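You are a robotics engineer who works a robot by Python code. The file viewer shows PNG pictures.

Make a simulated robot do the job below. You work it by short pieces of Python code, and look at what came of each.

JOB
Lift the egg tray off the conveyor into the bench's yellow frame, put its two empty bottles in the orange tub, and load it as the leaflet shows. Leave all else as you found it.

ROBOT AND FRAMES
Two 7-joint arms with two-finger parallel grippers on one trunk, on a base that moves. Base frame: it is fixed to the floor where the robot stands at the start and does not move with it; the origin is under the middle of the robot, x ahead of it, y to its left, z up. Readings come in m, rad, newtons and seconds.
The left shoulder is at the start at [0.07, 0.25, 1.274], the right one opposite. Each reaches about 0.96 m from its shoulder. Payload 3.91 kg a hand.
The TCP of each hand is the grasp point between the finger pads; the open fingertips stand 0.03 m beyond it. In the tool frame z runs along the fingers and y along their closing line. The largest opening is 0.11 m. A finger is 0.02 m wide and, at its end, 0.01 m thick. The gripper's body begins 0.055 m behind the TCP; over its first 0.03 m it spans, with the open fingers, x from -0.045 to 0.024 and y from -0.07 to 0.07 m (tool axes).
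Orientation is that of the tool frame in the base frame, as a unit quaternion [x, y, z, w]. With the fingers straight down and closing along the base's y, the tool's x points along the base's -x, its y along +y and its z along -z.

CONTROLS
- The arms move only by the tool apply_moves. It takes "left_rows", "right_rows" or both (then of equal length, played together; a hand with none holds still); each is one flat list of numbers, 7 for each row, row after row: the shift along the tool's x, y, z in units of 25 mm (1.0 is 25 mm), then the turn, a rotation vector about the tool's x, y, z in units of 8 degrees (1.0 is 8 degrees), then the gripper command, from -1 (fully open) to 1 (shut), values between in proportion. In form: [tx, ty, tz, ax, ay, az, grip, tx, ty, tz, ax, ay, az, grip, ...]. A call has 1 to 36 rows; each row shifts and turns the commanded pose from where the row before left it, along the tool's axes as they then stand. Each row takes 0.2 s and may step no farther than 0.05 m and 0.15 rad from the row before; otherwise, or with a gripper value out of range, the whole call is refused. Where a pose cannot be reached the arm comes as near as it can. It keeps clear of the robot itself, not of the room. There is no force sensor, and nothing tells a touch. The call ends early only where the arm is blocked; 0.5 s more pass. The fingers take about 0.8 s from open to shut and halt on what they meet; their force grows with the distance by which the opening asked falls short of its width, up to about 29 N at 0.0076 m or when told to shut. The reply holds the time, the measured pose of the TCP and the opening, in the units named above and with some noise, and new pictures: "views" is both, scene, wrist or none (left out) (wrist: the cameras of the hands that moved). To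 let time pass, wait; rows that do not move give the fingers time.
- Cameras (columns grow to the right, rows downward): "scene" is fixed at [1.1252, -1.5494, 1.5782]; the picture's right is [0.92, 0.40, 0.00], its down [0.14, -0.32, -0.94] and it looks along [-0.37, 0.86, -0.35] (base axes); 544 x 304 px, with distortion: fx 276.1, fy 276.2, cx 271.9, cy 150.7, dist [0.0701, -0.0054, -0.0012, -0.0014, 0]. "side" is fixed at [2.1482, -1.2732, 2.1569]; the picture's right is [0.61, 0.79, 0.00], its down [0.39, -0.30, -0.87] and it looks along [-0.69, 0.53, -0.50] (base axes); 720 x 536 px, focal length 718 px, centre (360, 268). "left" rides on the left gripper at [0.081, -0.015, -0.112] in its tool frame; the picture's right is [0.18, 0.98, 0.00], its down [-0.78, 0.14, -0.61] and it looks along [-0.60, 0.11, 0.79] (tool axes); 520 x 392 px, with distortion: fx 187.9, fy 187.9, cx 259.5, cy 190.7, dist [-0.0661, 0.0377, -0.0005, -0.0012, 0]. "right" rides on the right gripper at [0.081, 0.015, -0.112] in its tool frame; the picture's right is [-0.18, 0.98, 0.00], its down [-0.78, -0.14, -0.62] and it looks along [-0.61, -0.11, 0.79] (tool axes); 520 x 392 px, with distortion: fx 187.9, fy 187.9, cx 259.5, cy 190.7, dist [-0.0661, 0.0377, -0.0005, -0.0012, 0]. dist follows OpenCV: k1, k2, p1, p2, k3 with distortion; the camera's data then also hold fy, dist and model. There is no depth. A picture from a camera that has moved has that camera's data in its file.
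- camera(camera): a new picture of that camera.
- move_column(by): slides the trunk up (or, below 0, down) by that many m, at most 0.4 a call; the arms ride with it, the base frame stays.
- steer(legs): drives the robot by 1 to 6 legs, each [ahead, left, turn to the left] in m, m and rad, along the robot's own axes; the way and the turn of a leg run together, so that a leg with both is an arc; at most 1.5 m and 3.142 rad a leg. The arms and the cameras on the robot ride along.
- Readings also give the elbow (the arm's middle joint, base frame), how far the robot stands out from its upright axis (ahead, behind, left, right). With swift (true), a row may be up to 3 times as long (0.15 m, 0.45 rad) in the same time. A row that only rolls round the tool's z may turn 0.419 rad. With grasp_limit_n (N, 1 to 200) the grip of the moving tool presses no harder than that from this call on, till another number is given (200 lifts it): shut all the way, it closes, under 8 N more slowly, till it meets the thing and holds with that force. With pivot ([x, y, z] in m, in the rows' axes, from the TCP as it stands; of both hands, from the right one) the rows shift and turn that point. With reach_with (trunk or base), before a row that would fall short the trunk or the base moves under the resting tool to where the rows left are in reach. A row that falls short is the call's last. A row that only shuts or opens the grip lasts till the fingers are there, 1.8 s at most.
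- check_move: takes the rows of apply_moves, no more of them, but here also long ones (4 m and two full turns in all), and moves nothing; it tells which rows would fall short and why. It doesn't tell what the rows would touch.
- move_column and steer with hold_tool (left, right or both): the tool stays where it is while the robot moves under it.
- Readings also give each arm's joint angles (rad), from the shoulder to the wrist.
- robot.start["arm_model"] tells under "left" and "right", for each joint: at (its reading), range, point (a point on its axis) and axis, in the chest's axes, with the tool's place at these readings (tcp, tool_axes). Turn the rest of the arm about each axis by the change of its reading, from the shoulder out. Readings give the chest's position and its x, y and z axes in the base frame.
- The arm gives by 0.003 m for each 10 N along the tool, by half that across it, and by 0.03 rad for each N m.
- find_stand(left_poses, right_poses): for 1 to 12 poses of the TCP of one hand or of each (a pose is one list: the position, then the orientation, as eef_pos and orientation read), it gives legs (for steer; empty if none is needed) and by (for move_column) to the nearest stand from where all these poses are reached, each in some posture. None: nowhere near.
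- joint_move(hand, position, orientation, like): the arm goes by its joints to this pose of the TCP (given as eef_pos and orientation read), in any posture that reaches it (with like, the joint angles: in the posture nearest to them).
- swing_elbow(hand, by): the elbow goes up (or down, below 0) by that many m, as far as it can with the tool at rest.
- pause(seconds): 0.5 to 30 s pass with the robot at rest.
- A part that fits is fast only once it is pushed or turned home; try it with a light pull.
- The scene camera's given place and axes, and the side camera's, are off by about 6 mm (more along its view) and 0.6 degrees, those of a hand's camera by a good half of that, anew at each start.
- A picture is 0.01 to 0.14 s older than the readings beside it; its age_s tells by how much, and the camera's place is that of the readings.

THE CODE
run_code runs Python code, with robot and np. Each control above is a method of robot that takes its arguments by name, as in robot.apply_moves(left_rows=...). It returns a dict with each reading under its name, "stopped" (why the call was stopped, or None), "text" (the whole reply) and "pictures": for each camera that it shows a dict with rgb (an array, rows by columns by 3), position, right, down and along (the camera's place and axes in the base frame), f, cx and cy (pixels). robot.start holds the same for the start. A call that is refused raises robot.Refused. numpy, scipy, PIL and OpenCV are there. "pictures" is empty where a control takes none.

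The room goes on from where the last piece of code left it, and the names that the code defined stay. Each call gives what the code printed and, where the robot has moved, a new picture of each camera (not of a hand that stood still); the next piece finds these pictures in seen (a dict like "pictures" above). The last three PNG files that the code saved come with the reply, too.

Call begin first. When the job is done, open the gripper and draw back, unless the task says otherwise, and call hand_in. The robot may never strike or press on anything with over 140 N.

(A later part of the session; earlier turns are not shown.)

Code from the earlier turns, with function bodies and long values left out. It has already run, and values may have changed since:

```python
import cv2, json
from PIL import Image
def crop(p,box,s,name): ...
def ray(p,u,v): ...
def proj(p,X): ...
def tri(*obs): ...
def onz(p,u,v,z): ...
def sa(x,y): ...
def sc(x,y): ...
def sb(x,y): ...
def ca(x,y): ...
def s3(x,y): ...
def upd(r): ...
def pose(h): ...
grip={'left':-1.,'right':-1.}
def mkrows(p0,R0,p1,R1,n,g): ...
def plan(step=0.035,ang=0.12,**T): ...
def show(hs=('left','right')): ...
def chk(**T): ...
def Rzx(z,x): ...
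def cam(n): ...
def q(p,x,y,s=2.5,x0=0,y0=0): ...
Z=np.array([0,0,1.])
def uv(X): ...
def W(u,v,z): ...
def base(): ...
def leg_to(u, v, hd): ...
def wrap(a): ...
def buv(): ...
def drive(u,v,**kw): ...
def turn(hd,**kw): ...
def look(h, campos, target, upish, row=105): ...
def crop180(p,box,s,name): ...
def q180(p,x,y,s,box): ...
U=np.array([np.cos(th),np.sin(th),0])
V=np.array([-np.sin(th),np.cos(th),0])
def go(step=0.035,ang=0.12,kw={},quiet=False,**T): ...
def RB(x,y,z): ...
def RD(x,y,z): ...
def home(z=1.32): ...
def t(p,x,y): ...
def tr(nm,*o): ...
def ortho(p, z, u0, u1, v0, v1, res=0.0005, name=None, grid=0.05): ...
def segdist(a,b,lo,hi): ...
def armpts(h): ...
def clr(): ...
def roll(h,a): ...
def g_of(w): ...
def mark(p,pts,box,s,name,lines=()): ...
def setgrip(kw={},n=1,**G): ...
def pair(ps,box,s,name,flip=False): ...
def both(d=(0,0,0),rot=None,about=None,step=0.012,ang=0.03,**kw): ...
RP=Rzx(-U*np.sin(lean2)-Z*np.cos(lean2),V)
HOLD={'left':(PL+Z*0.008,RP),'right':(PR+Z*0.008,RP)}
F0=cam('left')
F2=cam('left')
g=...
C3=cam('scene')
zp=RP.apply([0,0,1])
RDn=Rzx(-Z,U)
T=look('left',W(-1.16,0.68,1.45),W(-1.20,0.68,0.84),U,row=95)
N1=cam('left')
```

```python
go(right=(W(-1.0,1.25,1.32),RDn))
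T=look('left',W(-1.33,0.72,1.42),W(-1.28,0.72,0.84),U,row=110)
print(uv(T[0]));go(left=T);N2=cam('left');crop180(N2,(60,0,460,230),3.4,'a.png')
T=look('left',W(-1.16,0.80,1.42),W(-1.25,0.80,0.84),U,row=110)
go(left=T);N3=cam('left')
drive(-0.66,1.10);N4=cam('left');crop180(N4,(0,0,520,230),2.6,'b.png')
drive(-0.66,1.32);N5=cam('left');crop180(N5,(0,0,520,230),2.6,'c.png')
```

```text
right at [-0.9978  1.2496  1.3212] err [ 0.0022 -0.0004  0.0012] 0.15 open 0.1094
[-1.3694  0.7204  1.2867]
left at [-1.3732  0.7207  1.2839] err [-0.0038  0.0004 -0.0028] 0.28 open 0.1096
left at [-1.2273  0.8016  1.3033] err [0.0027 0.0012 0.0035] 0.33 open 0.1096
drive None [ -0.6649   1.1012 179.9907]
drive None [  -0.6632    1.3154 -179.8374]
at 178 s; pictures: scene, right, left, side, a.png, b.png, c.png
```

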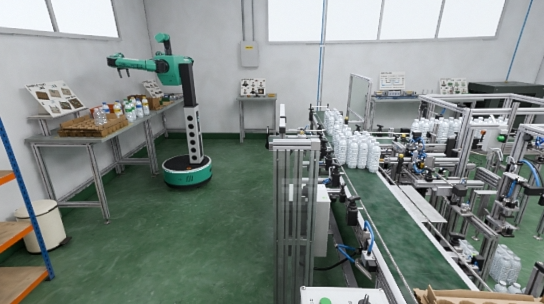

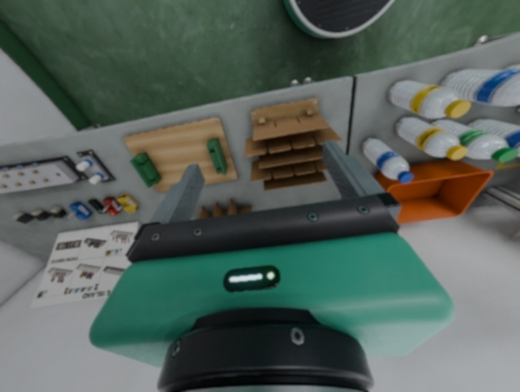

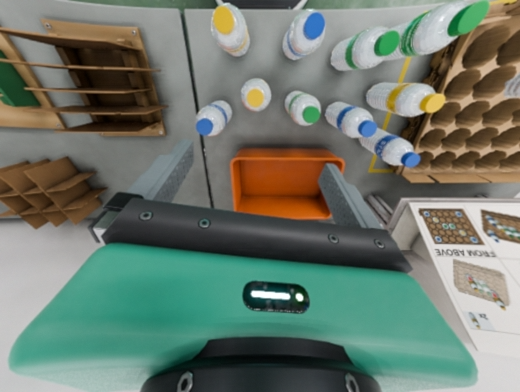

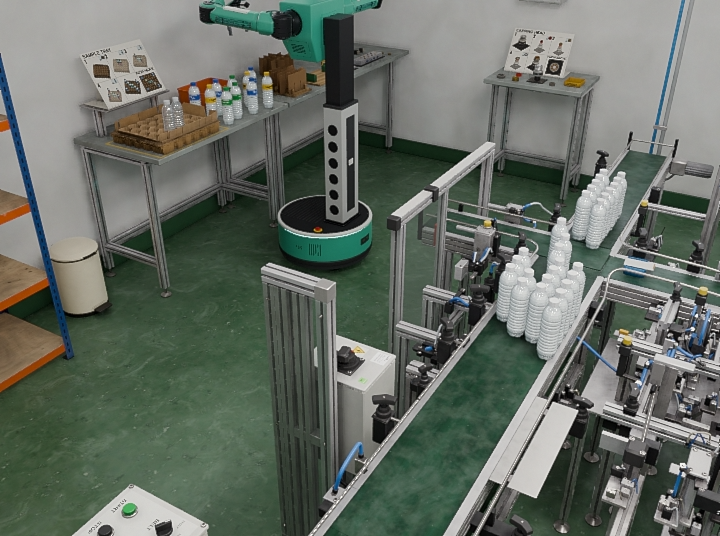

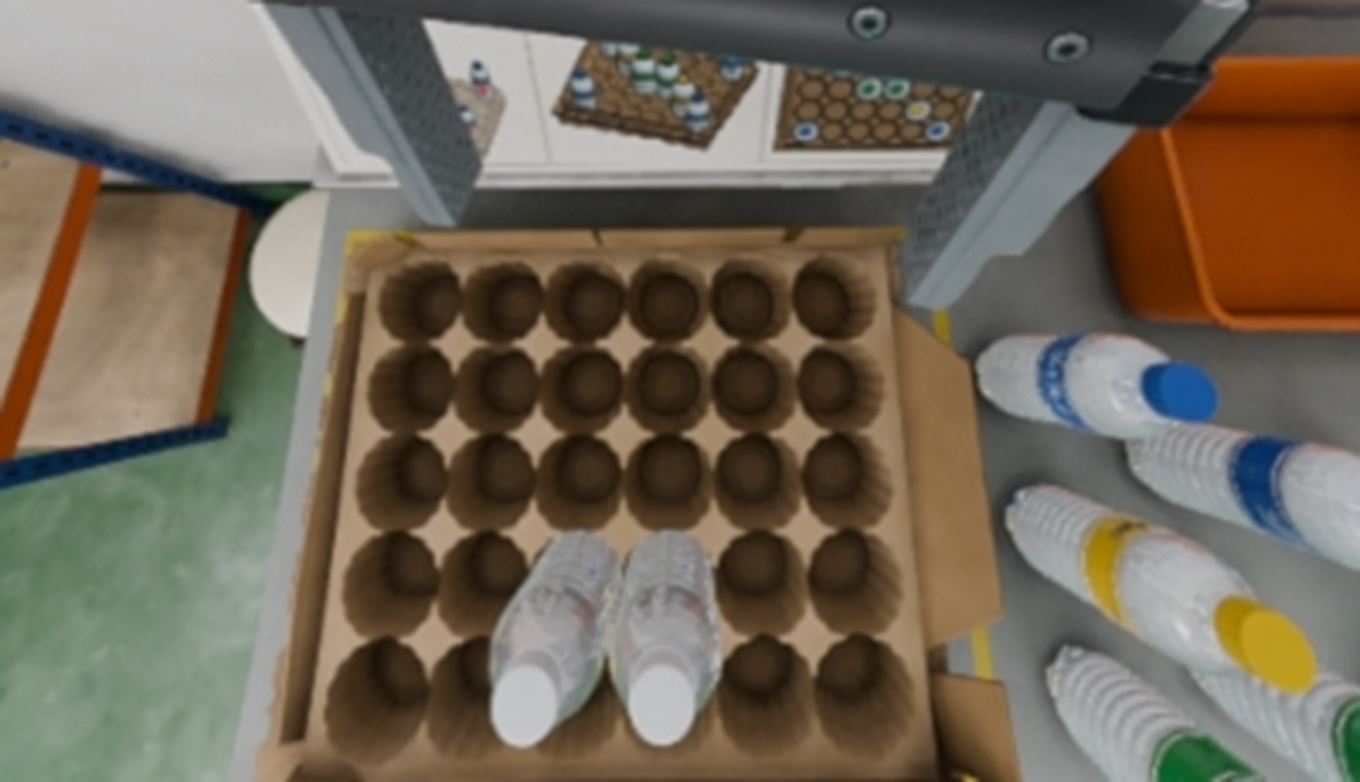

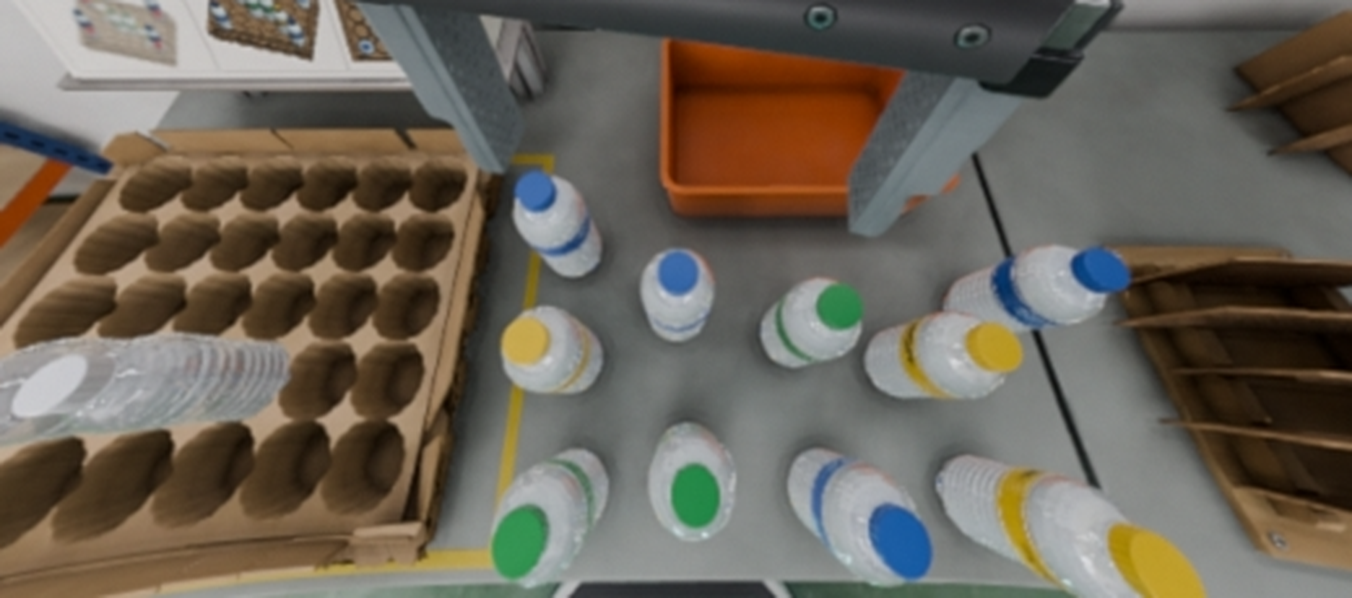

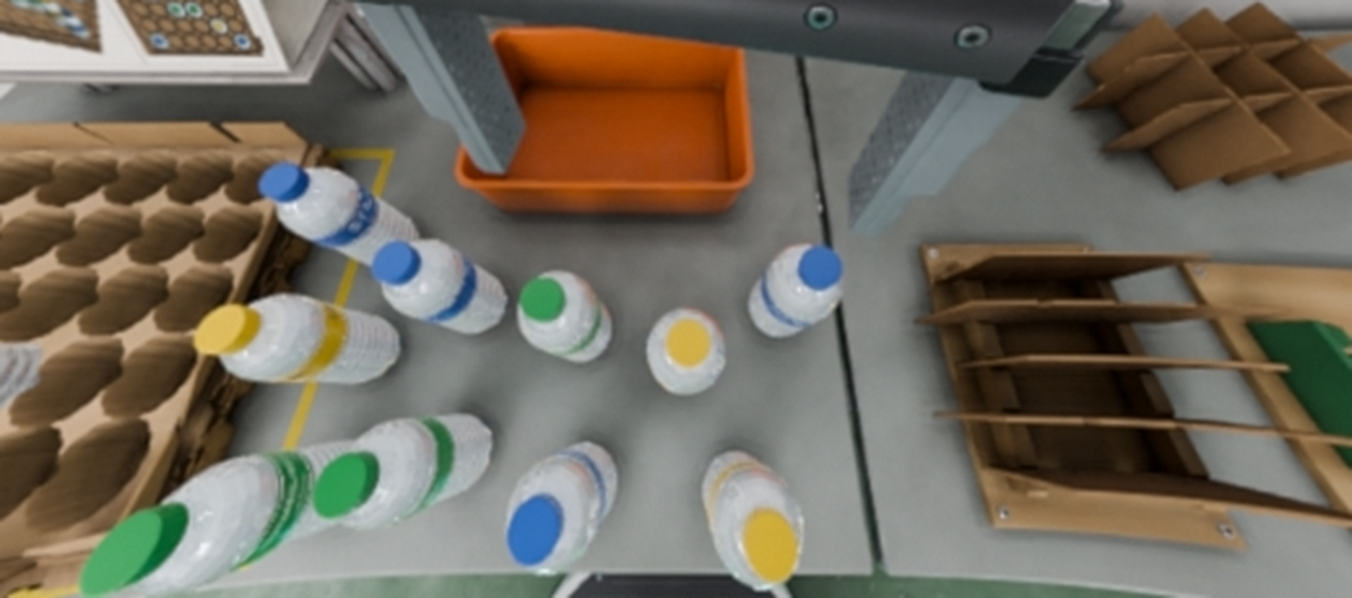

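```python
b2=(0,0,520,230)
def t2(p,x,y): return q180(p,x,y,2.6,b2)
BOT={}
for nm,a,b in [('B1',(534,188),(281,181)),('B2',(679,271),(394,263)),('B3',(903,544),(533,533)),('B4',(1103,269),(820,266)),('Y1',(524,340),(222,330)),('Y2',(996,347),(688,342)),('Y3',(1165,575),(772,547)),('G1',(518,543),(125,552)),('G2',(696,495),(341,486)),('G3',(840,305),(541,298))]:
    BOT[nm]=uv(tr(nm,t2(N4,*a),t2(N5,*b)))
EA=uv(tr('EA',t(N1,621,482),t(N2,524,705)));EB=uv(tr('EB',t(N1,733,481),t(N2,661,705),t2(N4,50,386)))
tr('tub near left',t2(N4,667,188),t2(N5,461,181));tr('tub far left',t2(N4,667,40),t2(N5,497,30))
print('tub rim',[uv(onz(*t2(N5,*a),0.945)) for a in [(457,178),(753,178),(743,30),(497,28),(600,186),(600,27)]])
print('tub floor',[uv(onz(*t2(N5,*a),0.84)) for a in [(722,92),(530,90)]])
a=ortho(N1,0.911,-1.0,-1.46,0.97,0.40,res=0.001);b=ortho(N2,0.911,-1.0,-1.46,0.97,0.40,res=0.001)
c=ortho(N3,0.911,-1.0,-1.46,0.97,0.40,res=0.001);d=ortho(N4,0.911,-1.0,-1.46,0.97,0.40,res=0.001)
Image.fromarray(np.vstack([np.hstack([a,b]),np.hstack([c,d])])).save('a.png')
```

```text
B1 [-1.3063  0.9879  1.0475] [0.0008, 0.0008]
B2 [-1.2403  1.1058  1.0497] [0.0007, 0.0007]
B3 [-1.085   1.2352  1.0502] [0.0001, 0.0001]
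B4 [-1.2398  1.4273  1.0499] [0.0005, 0.0005]
Y1 [-1.1932  0.9968  1.0481] [0.0004, 0.0004]
Y2 [-1.1878  1.3278  1.0485] [0.0007, 0.0007]
Y3 [-1.0788  1.3758  1.0488] [0.0004, 0.0004]
G1 [-1.0858  1.0102  1.0497] [0.0002, 0.0002]
G2 [-1.1072  1.115   1.0509] [0.0002, 0.0002]
G3 [-1.2161  1.2216  1.0505] [0.0002, 0.0002]
EA [-1.1686  0.6456  1.0584] [0.0008, 0.0008]
EB [-1.1702  0.7081  1.0612] [0.0014, 0.0007, 0.0015]
tub near left [-1.3468  1.0954  0.9491] [0.0005, 0.0005]
tub far left [-1.5452  1.0945  0.9494] [0.0042, 0.0042]
tub rim [array([-1.3524,  1.0883,  0.945 ]), array([-1.3554,  1.4009,  0.945 ]), array([-1.5564,  1.4043,  0.945 ]), array([-1.5577,  1.0907,  0.945 ]), array([-1.3454,  1.2409,  0.945 ]), array([-1.5597,  1.2227,  0.945 ])]
tub floor [array([-1.5303,  1.3856,  0.84  ]), array([-1.5315,  1.1119,  0.84  ])]
at 178 s; pictures: a.png
```

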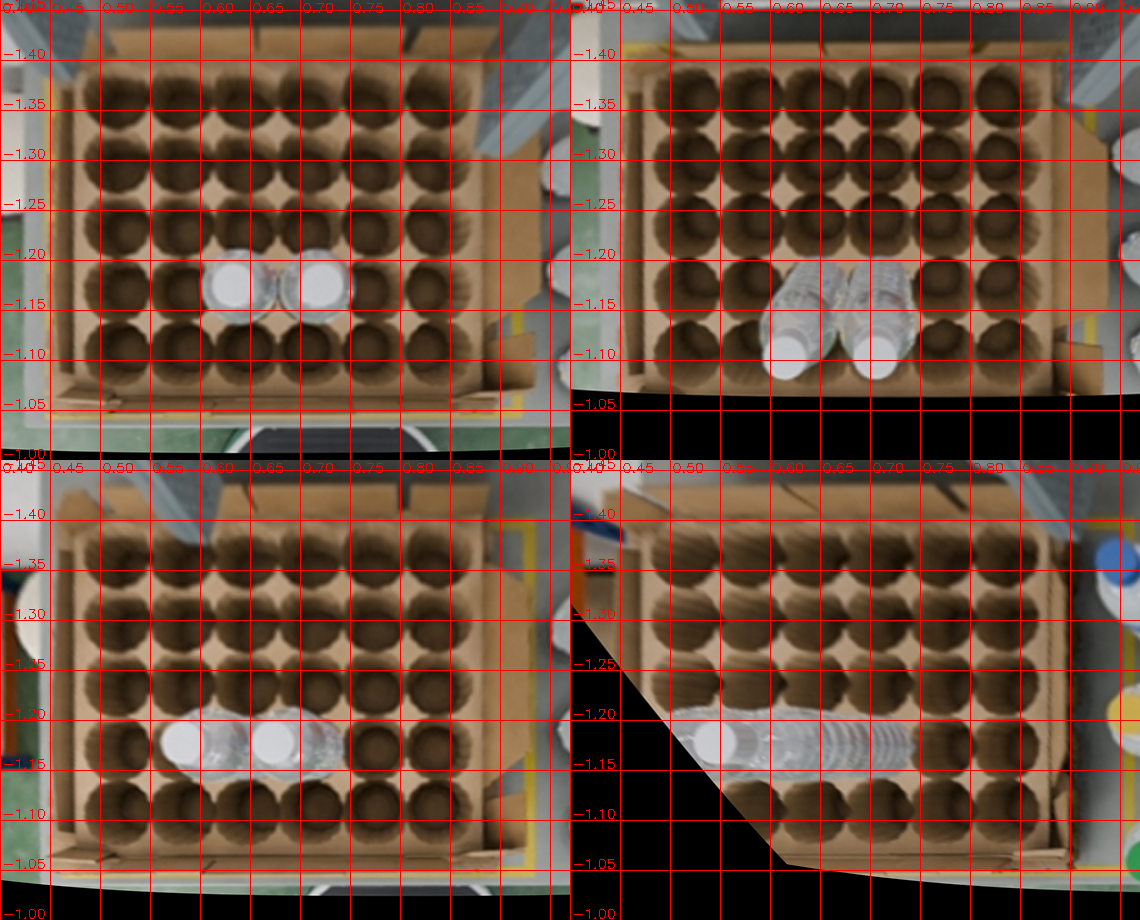

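```python
drive(-0.68,0.80)
RS=Rzx(V,Z)   # fingers along +v, camera on top
go(left=(W(-1.17,0.60,1.28),RDn))
Rm=Rzx(-Z,V)
go(left=(W(-1.17,0.58,1.28),Rm));show(['left'])
chk(left=(W(-1.17,0.53,1.20),RS))
```

```text
drive None [  -0.679     0.8001 -179.8374]
left at [-1.1713  0.6019  1.2785] err [-0.0013  0.0019 -0.0015] 0.17 open 0.1096
left at [-1.171   0.5792  1.2807] err [-0.001  -0.0008  0.0007] 0.33 open 0.1096
left [-1.3014, 0.1143, 1.2807] [0.566, 0.825, -0.002, 0.001] open 0.1096 elb [-1.0246, -0.1352, 1.4403] q [1.703, 0.916, -1.543, 2.077, -1.44, 1.649, -0.407]
base [-0.9233, 0.4988, -2.767] chest [-0.9257, 0.5004, 1.4059] out [0.564, 0.29, 0.624, 0.725] t 186.8
every row is in reach
at 187 s; pictures: scene, right, left, side
```

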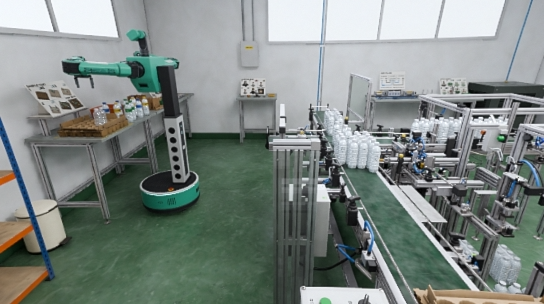

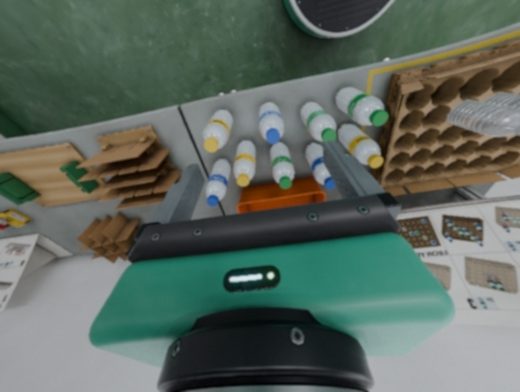

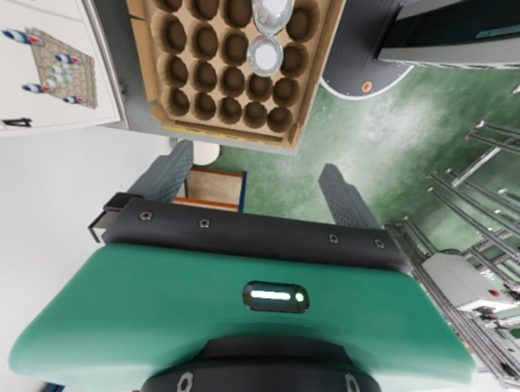

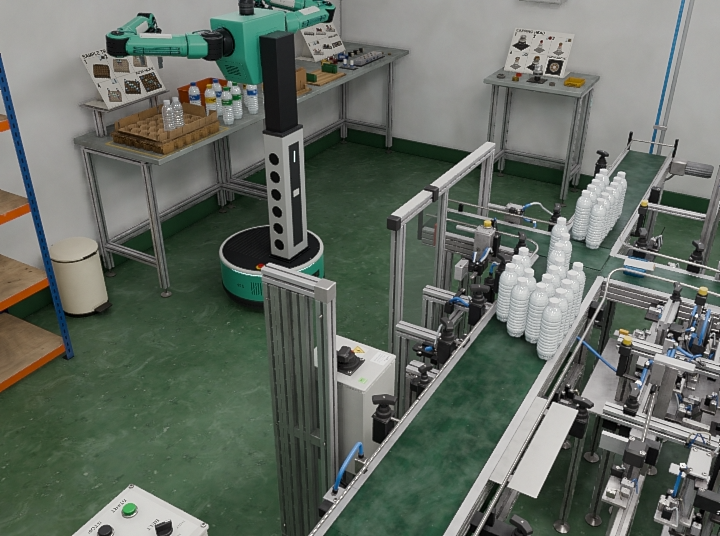

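```python
grip['left']=g_of(0.06)
go(left=(W(-1.17,0.53,1.20),RS));print(armpts('left'))
go(left=(W(-1.17,0.57,1.055),RS),step=0.025);print(armpts('left'));show(['left'])
H1=cam('left');mark(H1,[W(*EA),W(*EB)],(130,0,400,230),4,'a.png')
```

```text
left at [-1.1688  0.5291  1.1999] err [ 0.0012 -0.0009 -0.0001] 0.18 open 0.0604
(array([-0.7448,  0.5532,  1.4065]), array([-0.8578,  0.1767,  1.3233]), array([-1.1689,  0.3391,  1.2   ]))
left at [-1.1688  0.5699  1.0548] err [ 0.0012 -0.0001 -0.0002] 0.31 open 0.0604
(array([-0.745 ,  0.5534,  1.4066]), array([-0.8937,  0.2188,  1.2486]), array([-1.1695,  0.3799,  1.0549]))
left [-1.296, 0.1064, 1.0548] [0.399, 0.584, 0.401, -0.582] open 0.0604 elb [-0.9121, -0.1208, 1.2486] q [0.73, 1.049, -1.365, 1.571, -0.119, 1.061, -2.173]
base [-0.9233, 0.4988, -2.767] chest [-0.925, 0.5016, 1.4067] out [0.551, 0.29, 0.662, 0.724] t 193.2
at 193 s; pictures: scene, left, side, a.png
```

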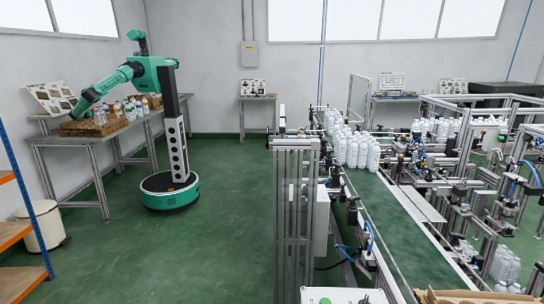

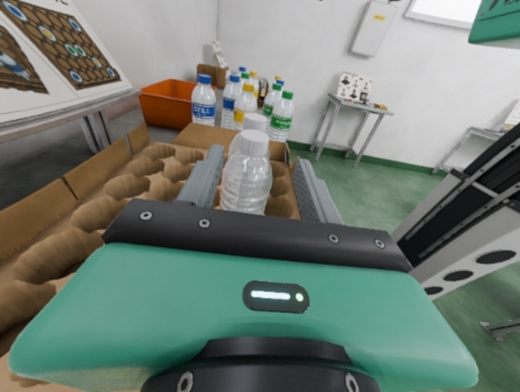

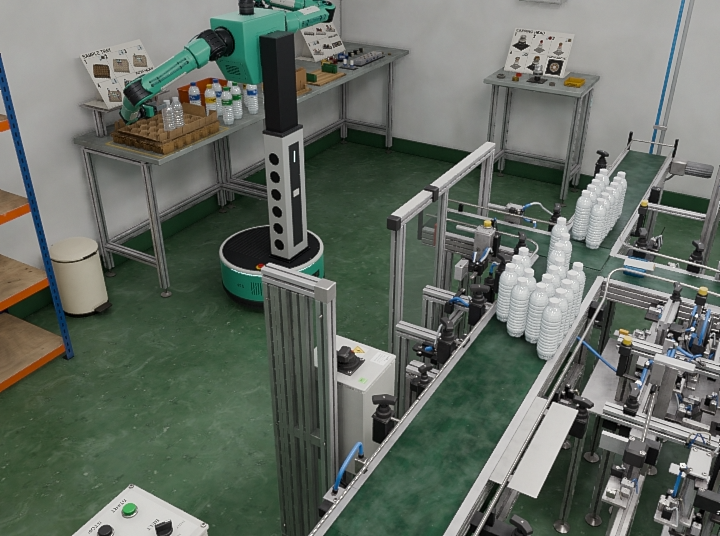

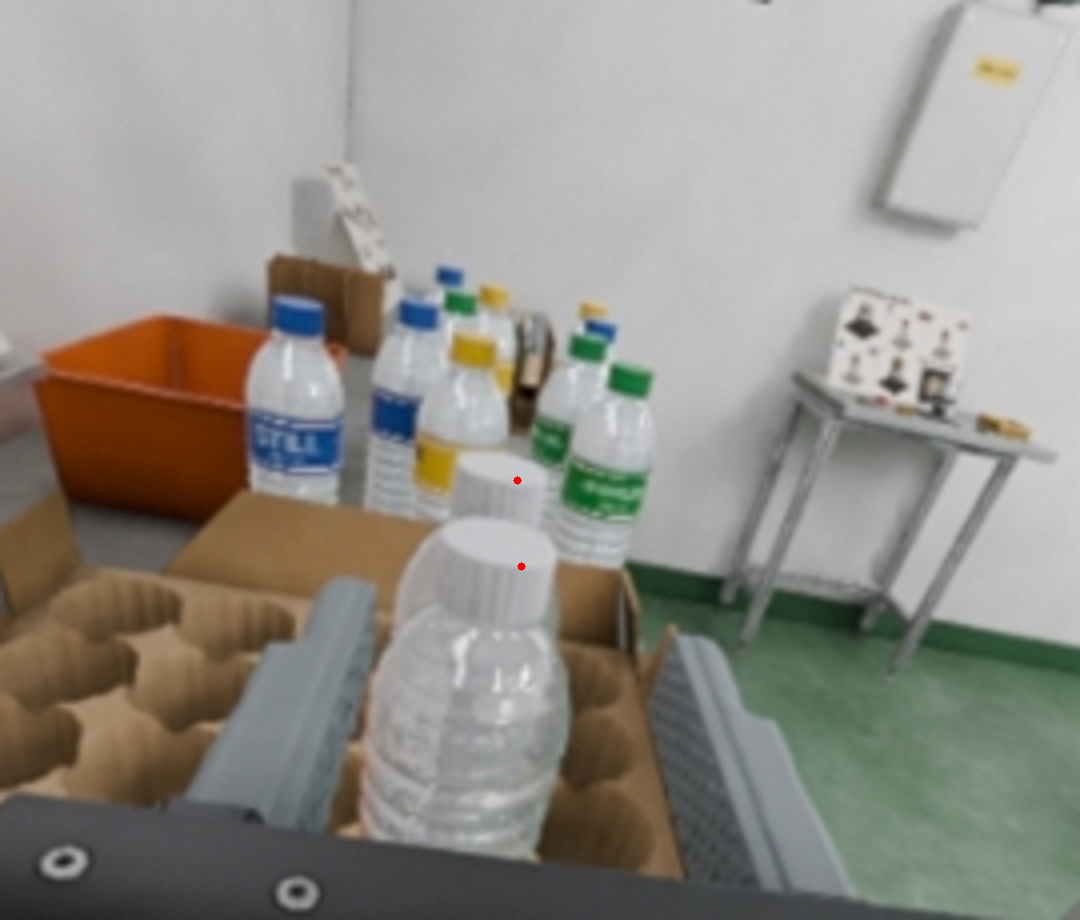

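```python
pp,RR=pose('left')
print(((proj(H1,[pp+RR.apply(a) for a in ([0.01,-0.03,0.03],[0.01,0.03,0.03],[0.01,0,0.03])])-[130,0]+.5)*4-.5))
print(uv(tri(q(H1,499,540,4,130,0),t(N1,621,482),t(N2,524,705))[0]))
go(left=(W(-1.173,0.627,1.056),RS),step=0.012)
H2=cam('left');mark(H2,[],(130,0,400,230),4,'a.png')
```

```text
[[384.2133 602.5295]
 [663.8393 648.6074]
 [526.926  625.7428]]
[-1.1717  0.6464  1.0641]
left at [-1.1735  0.6267  1.0558] err [-0.0005 -0.0003 -0.0002] 0.36 open 0.0604
at 195 s; pictures: scene, left, side, a.png
```

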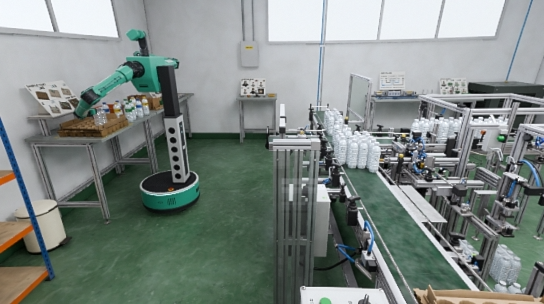

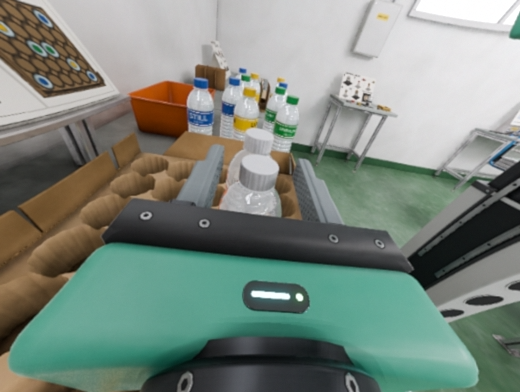

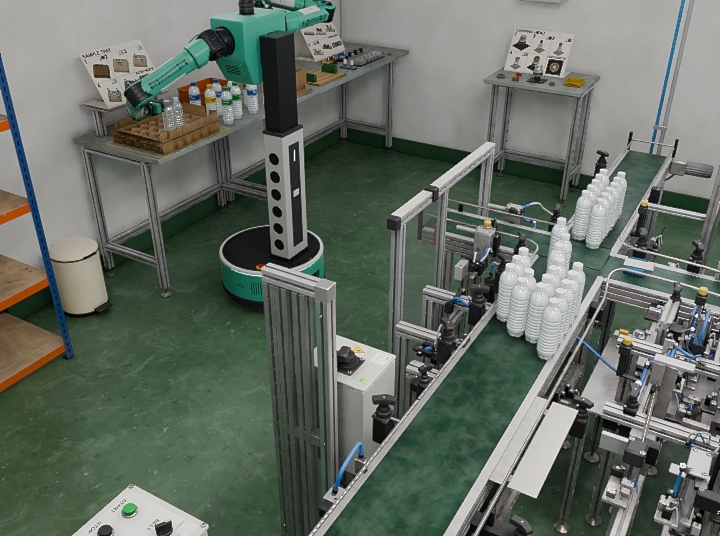

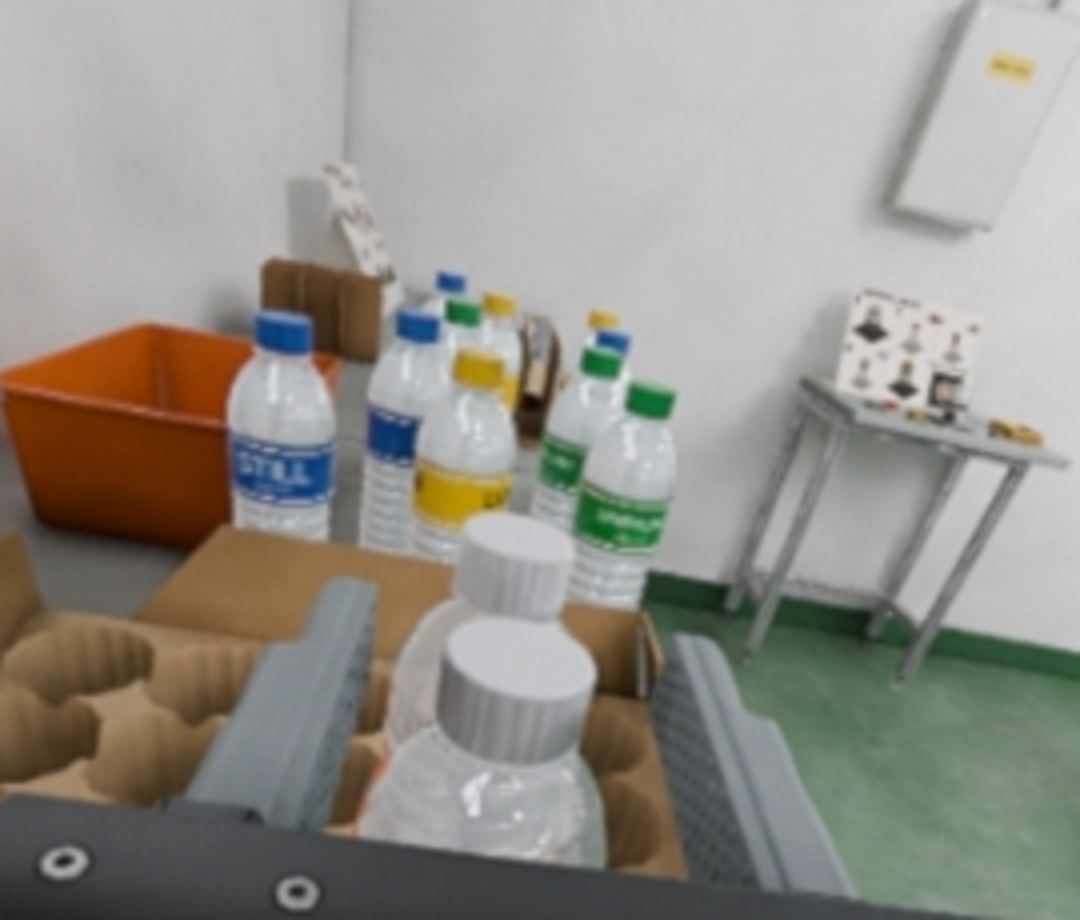

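```python
setgrip(left=g_of(0.036))
setgrip(left=1.,n=4,kw=dict(grasp_limit_n=16))
H3=cam('left')
p0=pose('left')[0]
go(left=(p0+Z*0.10,RS),step=0.01)
H4=cam('left');pair([H3,H4],(160,60,360,230),3.4,'a.png')
crop(cam('side'),(90,50,280,170),6,'b.png')
```

```text
left open 0.0364 [-1.1737  0.6265  1.0562]
left open 0.0305 [-1.1738  0.6266  1.0556]
left at [-1.1749  0.6265  1.1558] err [-0.0011 -0.0001  0.0002] 0.46 open 0.0305
at 199 s; pictures: scene, left, side, a.png, b.png
```

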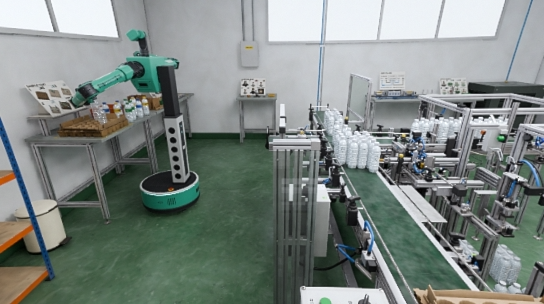

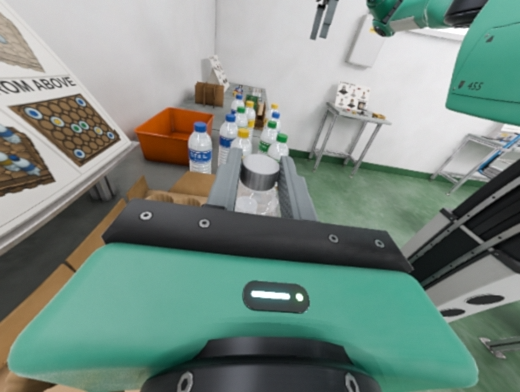

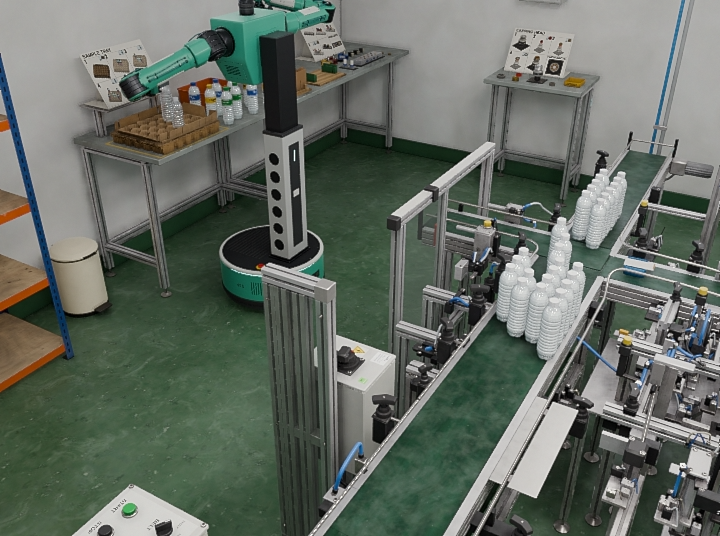

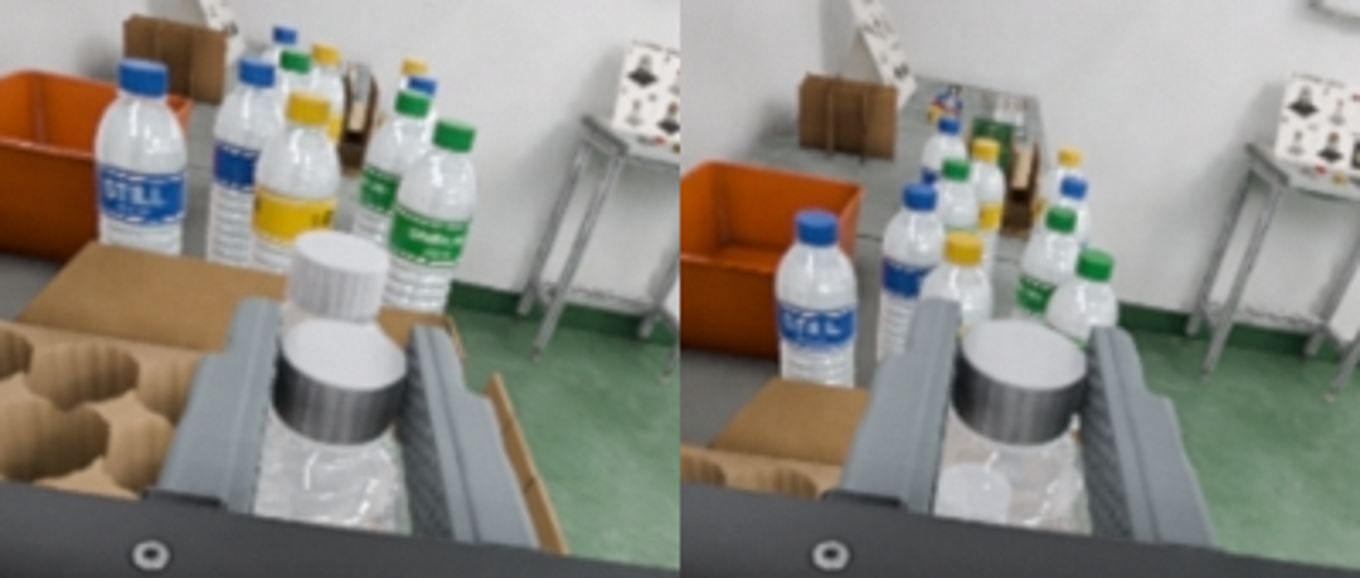

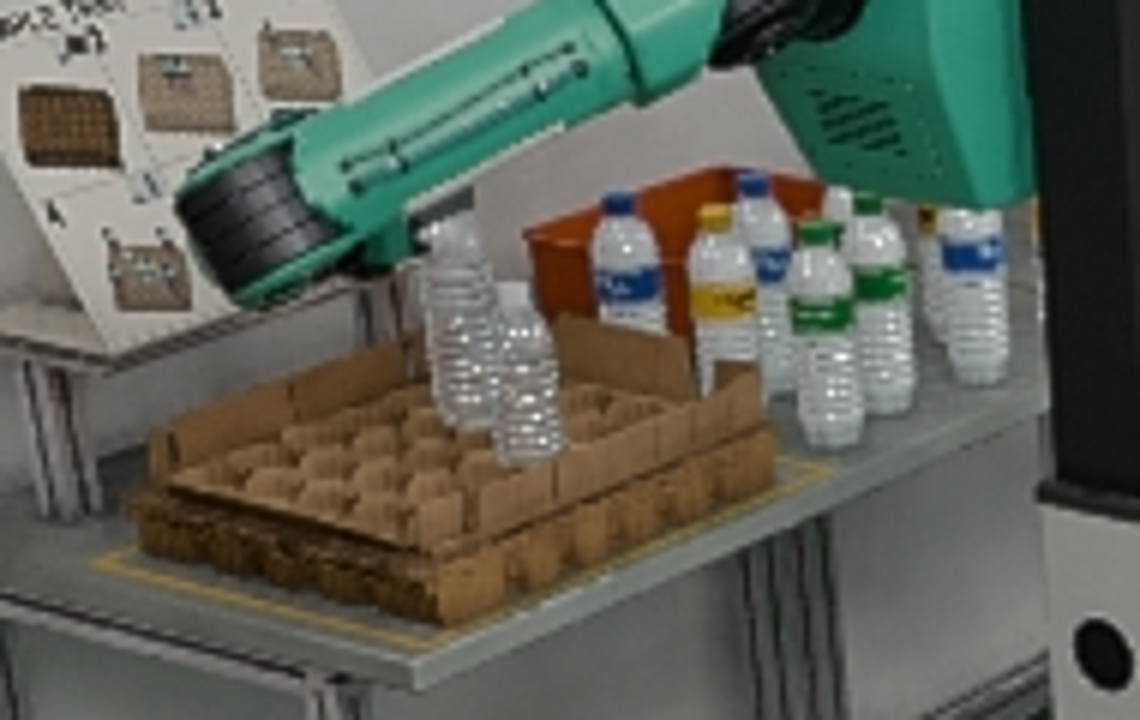

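```python
go(left=(W(-1.17,0.62,1.26),RS),step=0.02)
go(left=(W(-1.22,0.62,1.24),Rm),ang=0.08)
drive(-0.68,1.50);drive(-0.76,1.50)
def tubpose(u,z,lean):
    a=np.radians(lean);R=Rzx(-U*np.sin(a)-Z*np.cos(a),V);return W(u,1.338,z)-0.02*R.apply([0,0,1]),R
TP=tubpose(-1.492,0.875,20)
go(left=(TP[0]+Z*0.22,TP[1]),step=0.025,ang=0.08);print(armpts('left'))
chk(left=TP)
J1=cam('left');crop(J1,(60,0,460,260),3,'a.png');crop(cam('side'),(130,30,320,150),6,'b.png')
```

```text
left at [-1.1692  0.6218  1.2606] err [0.0008 0.0018 0.0006] 0.17 open 0.0305
left at [-1.2198  0.6187  1.2403] err [ 0.0002 -0.0013  0.0003] 0.31 open 0.0305
drive None [  -0.6751    1.4901 -179.952 ]
drive None [  -0.7627    1.4987 -179.6082]
left at [-1.4857  1.338   1.1143] err [-0.0005 -0.      0.0005] 0.32 open 0.0305
(array([-0.8306,  1.2501,  1.4   ]), array([-1.1908,  1.0726,  1.4221]), array([-1.4201,  1.3388,  1.2926]))
every row is in reach
at 217 s; pictures: scene, right, left, side, a.png, b.png
```

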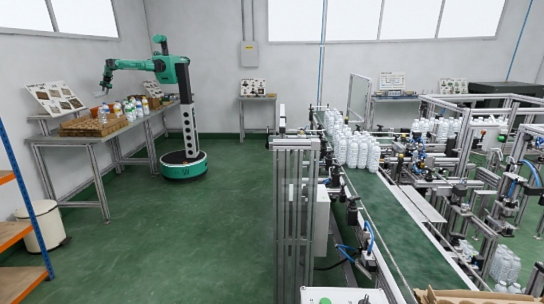

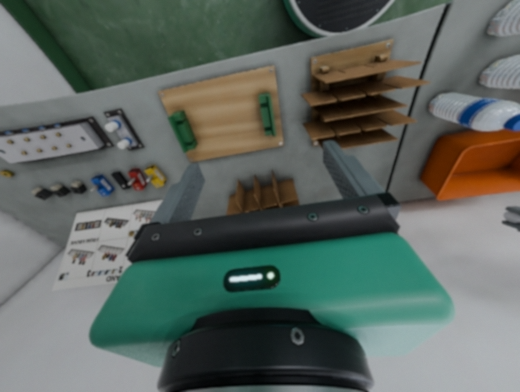

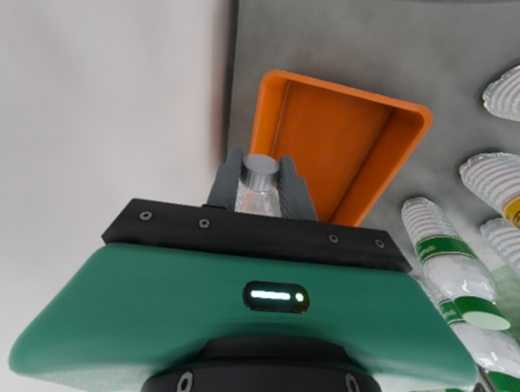

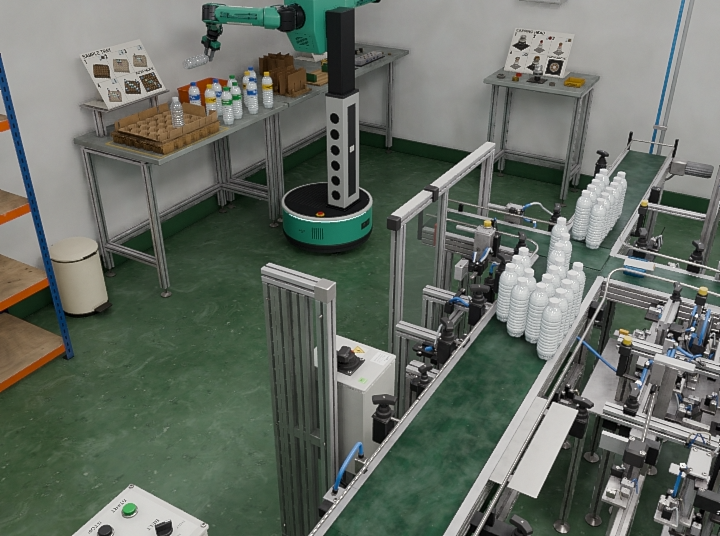

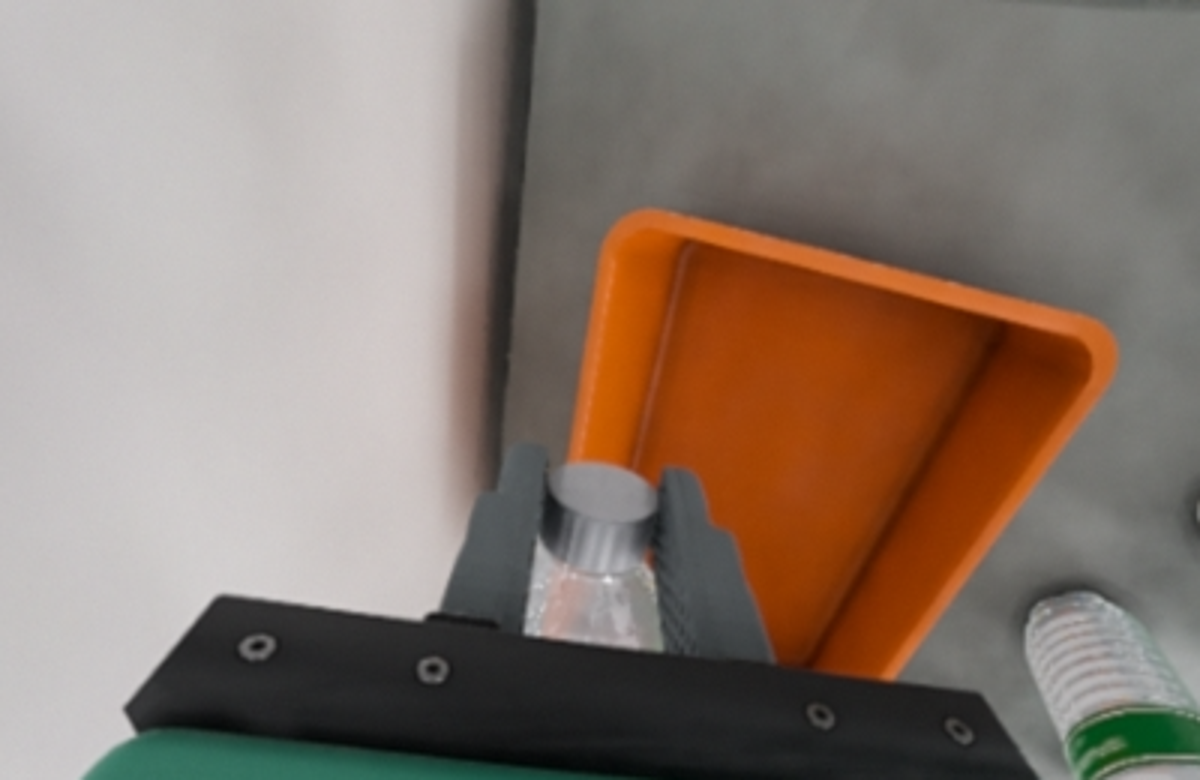

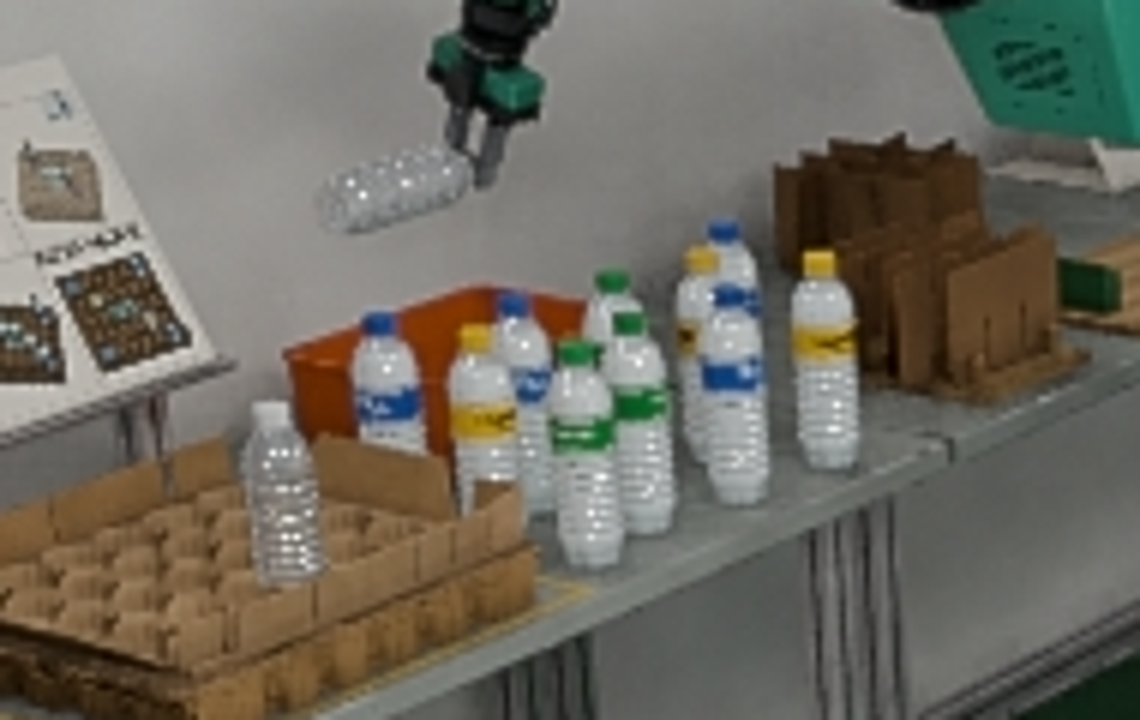

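```python
print([uv(onz(*q(J1,*a,3,60,0),0.843)) for a in [(690,250),(640,465),(1000,330),(812,660)]])
print([uv(onz(*q(J1,*a,3,60,0),0.948)) for a in [(610,250),(580,440),(1090,370),(885,675),(850,282),(850,258)]])
go(left=(TP[0]+Z*0.10,TP[1]),step=0.02);print(armpts('left'))
J2=cam('left');crop(J2,(60,0,460,260),3,'a.png');crop(cam('side'),(130,30,320,150),6,'b.png')
```

```text
[array([-1.5326,  1.3759,  0.843 ]), array([-1.531,  1.229,  0.843]), array([-1.3514,  1.3775,  0.843 ]), array([-1.3491,  1.1104,  0.843 ])]
[array([-1.5487,  1.3796,  0.948 ]), array([-1.5476,  1.284 ,  0.948 ]), array([-1.3434,  1.3834,  0.948 ]), array([-1.3385,  1.2037,  0.948 ]), array([-1.4431,  1.3915,  0.948 ]), array([-1.4468,  1.3998,  0.948 ])]
left at [-1.484   1.3373  0.9933] err [ 0.0012 -0.0007 -0.0005] 0.18 open 0.0305
(array([-0.8315,  1.2513,  1.4034]), array([-1.1953,  1.0962,  1.3556]), array([-1.4186,  1.3371,  1.1717]))
at 219 s; pictures: scene, left, side, a.png, b.png
```

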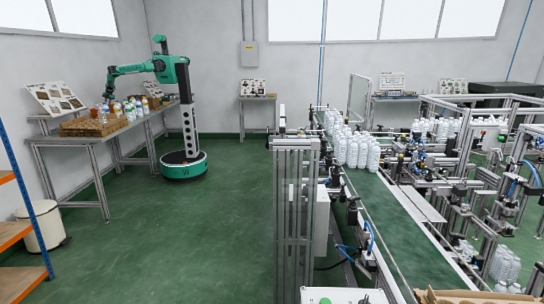

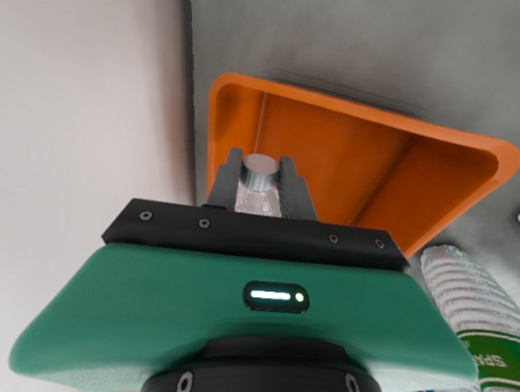

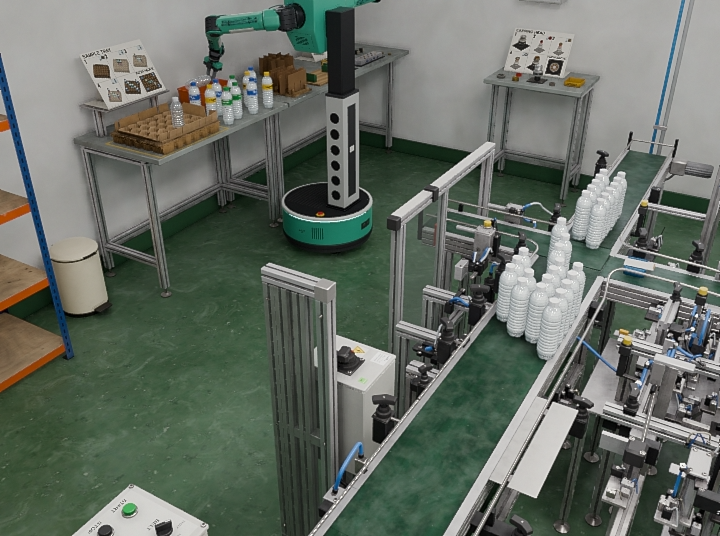

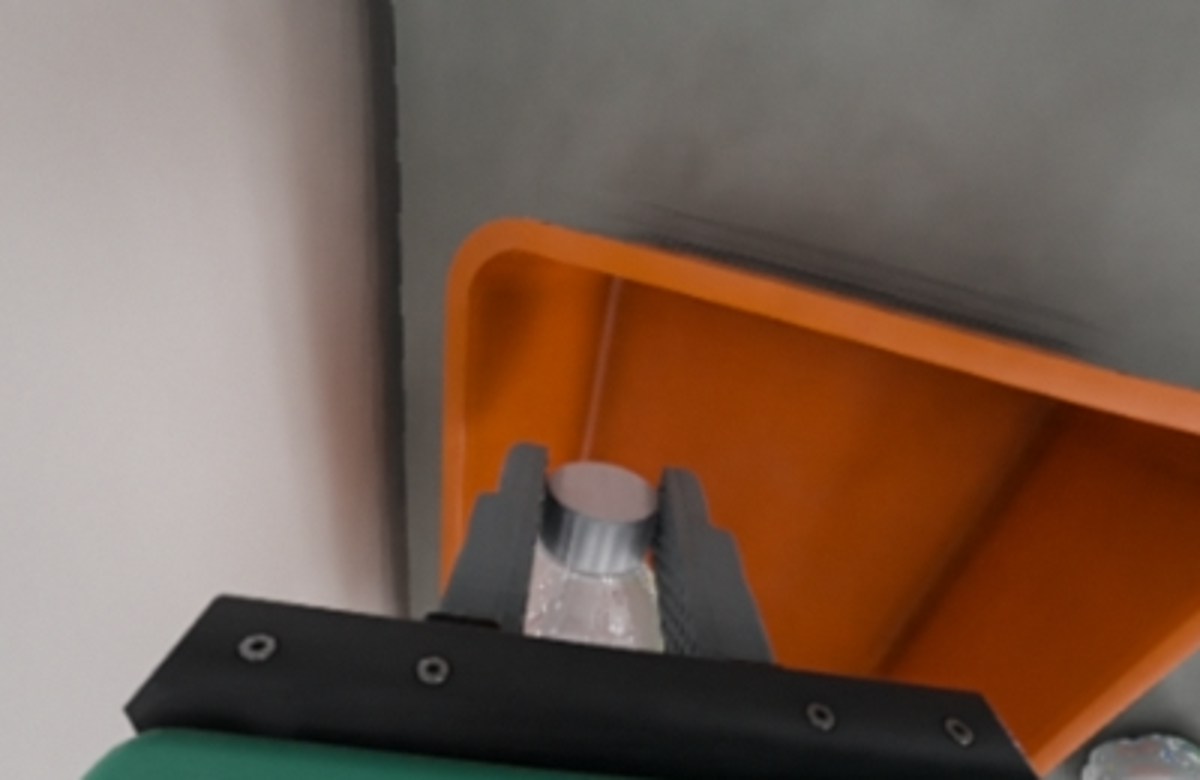

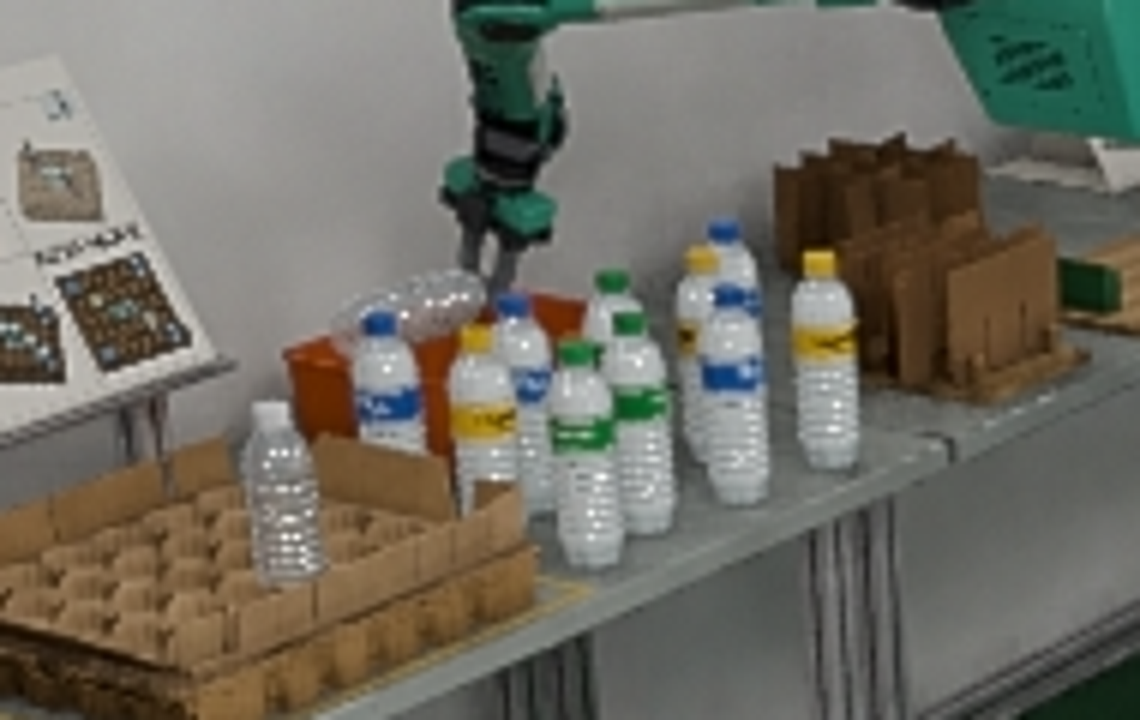

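```python
go(left=(TP[0]+Z*0.03,TP[1]),step=0.012);print(armpts('left'))
go(left=(TP[0]+Z*0.000,TP[1]),step=0.006);print(armpts('left'))
J3=cam('left')
crop(J3,(60,0,460,260),3,'a.png');crop(cam('side'),(130,30,320,150),6,'b.png')
```

```text
left at [-1.4845  1.3374  0.9244] err [ 0.0007 -0.0006  0.0006] 0.16 open 0.0305
(array([-0.8313,  1.2513,  1.4034]), array([-1.1986,  1.1148,  1.3065]), array([-1.4194,  1.3369,  1.1029]))
left at [-1.4859  1.3418  0.8961] err [-0.0007  0.0038  0.0023] 0.21 open 0.0307
(array([-0.8303,  1.2513,  1.4035]), array([-1.1968,  1.1296,  1.2895]), array([-1.4213,  1.3414,  1.0748]))
at 222 s; pictures: scene, left, side, a.png, b.png
```

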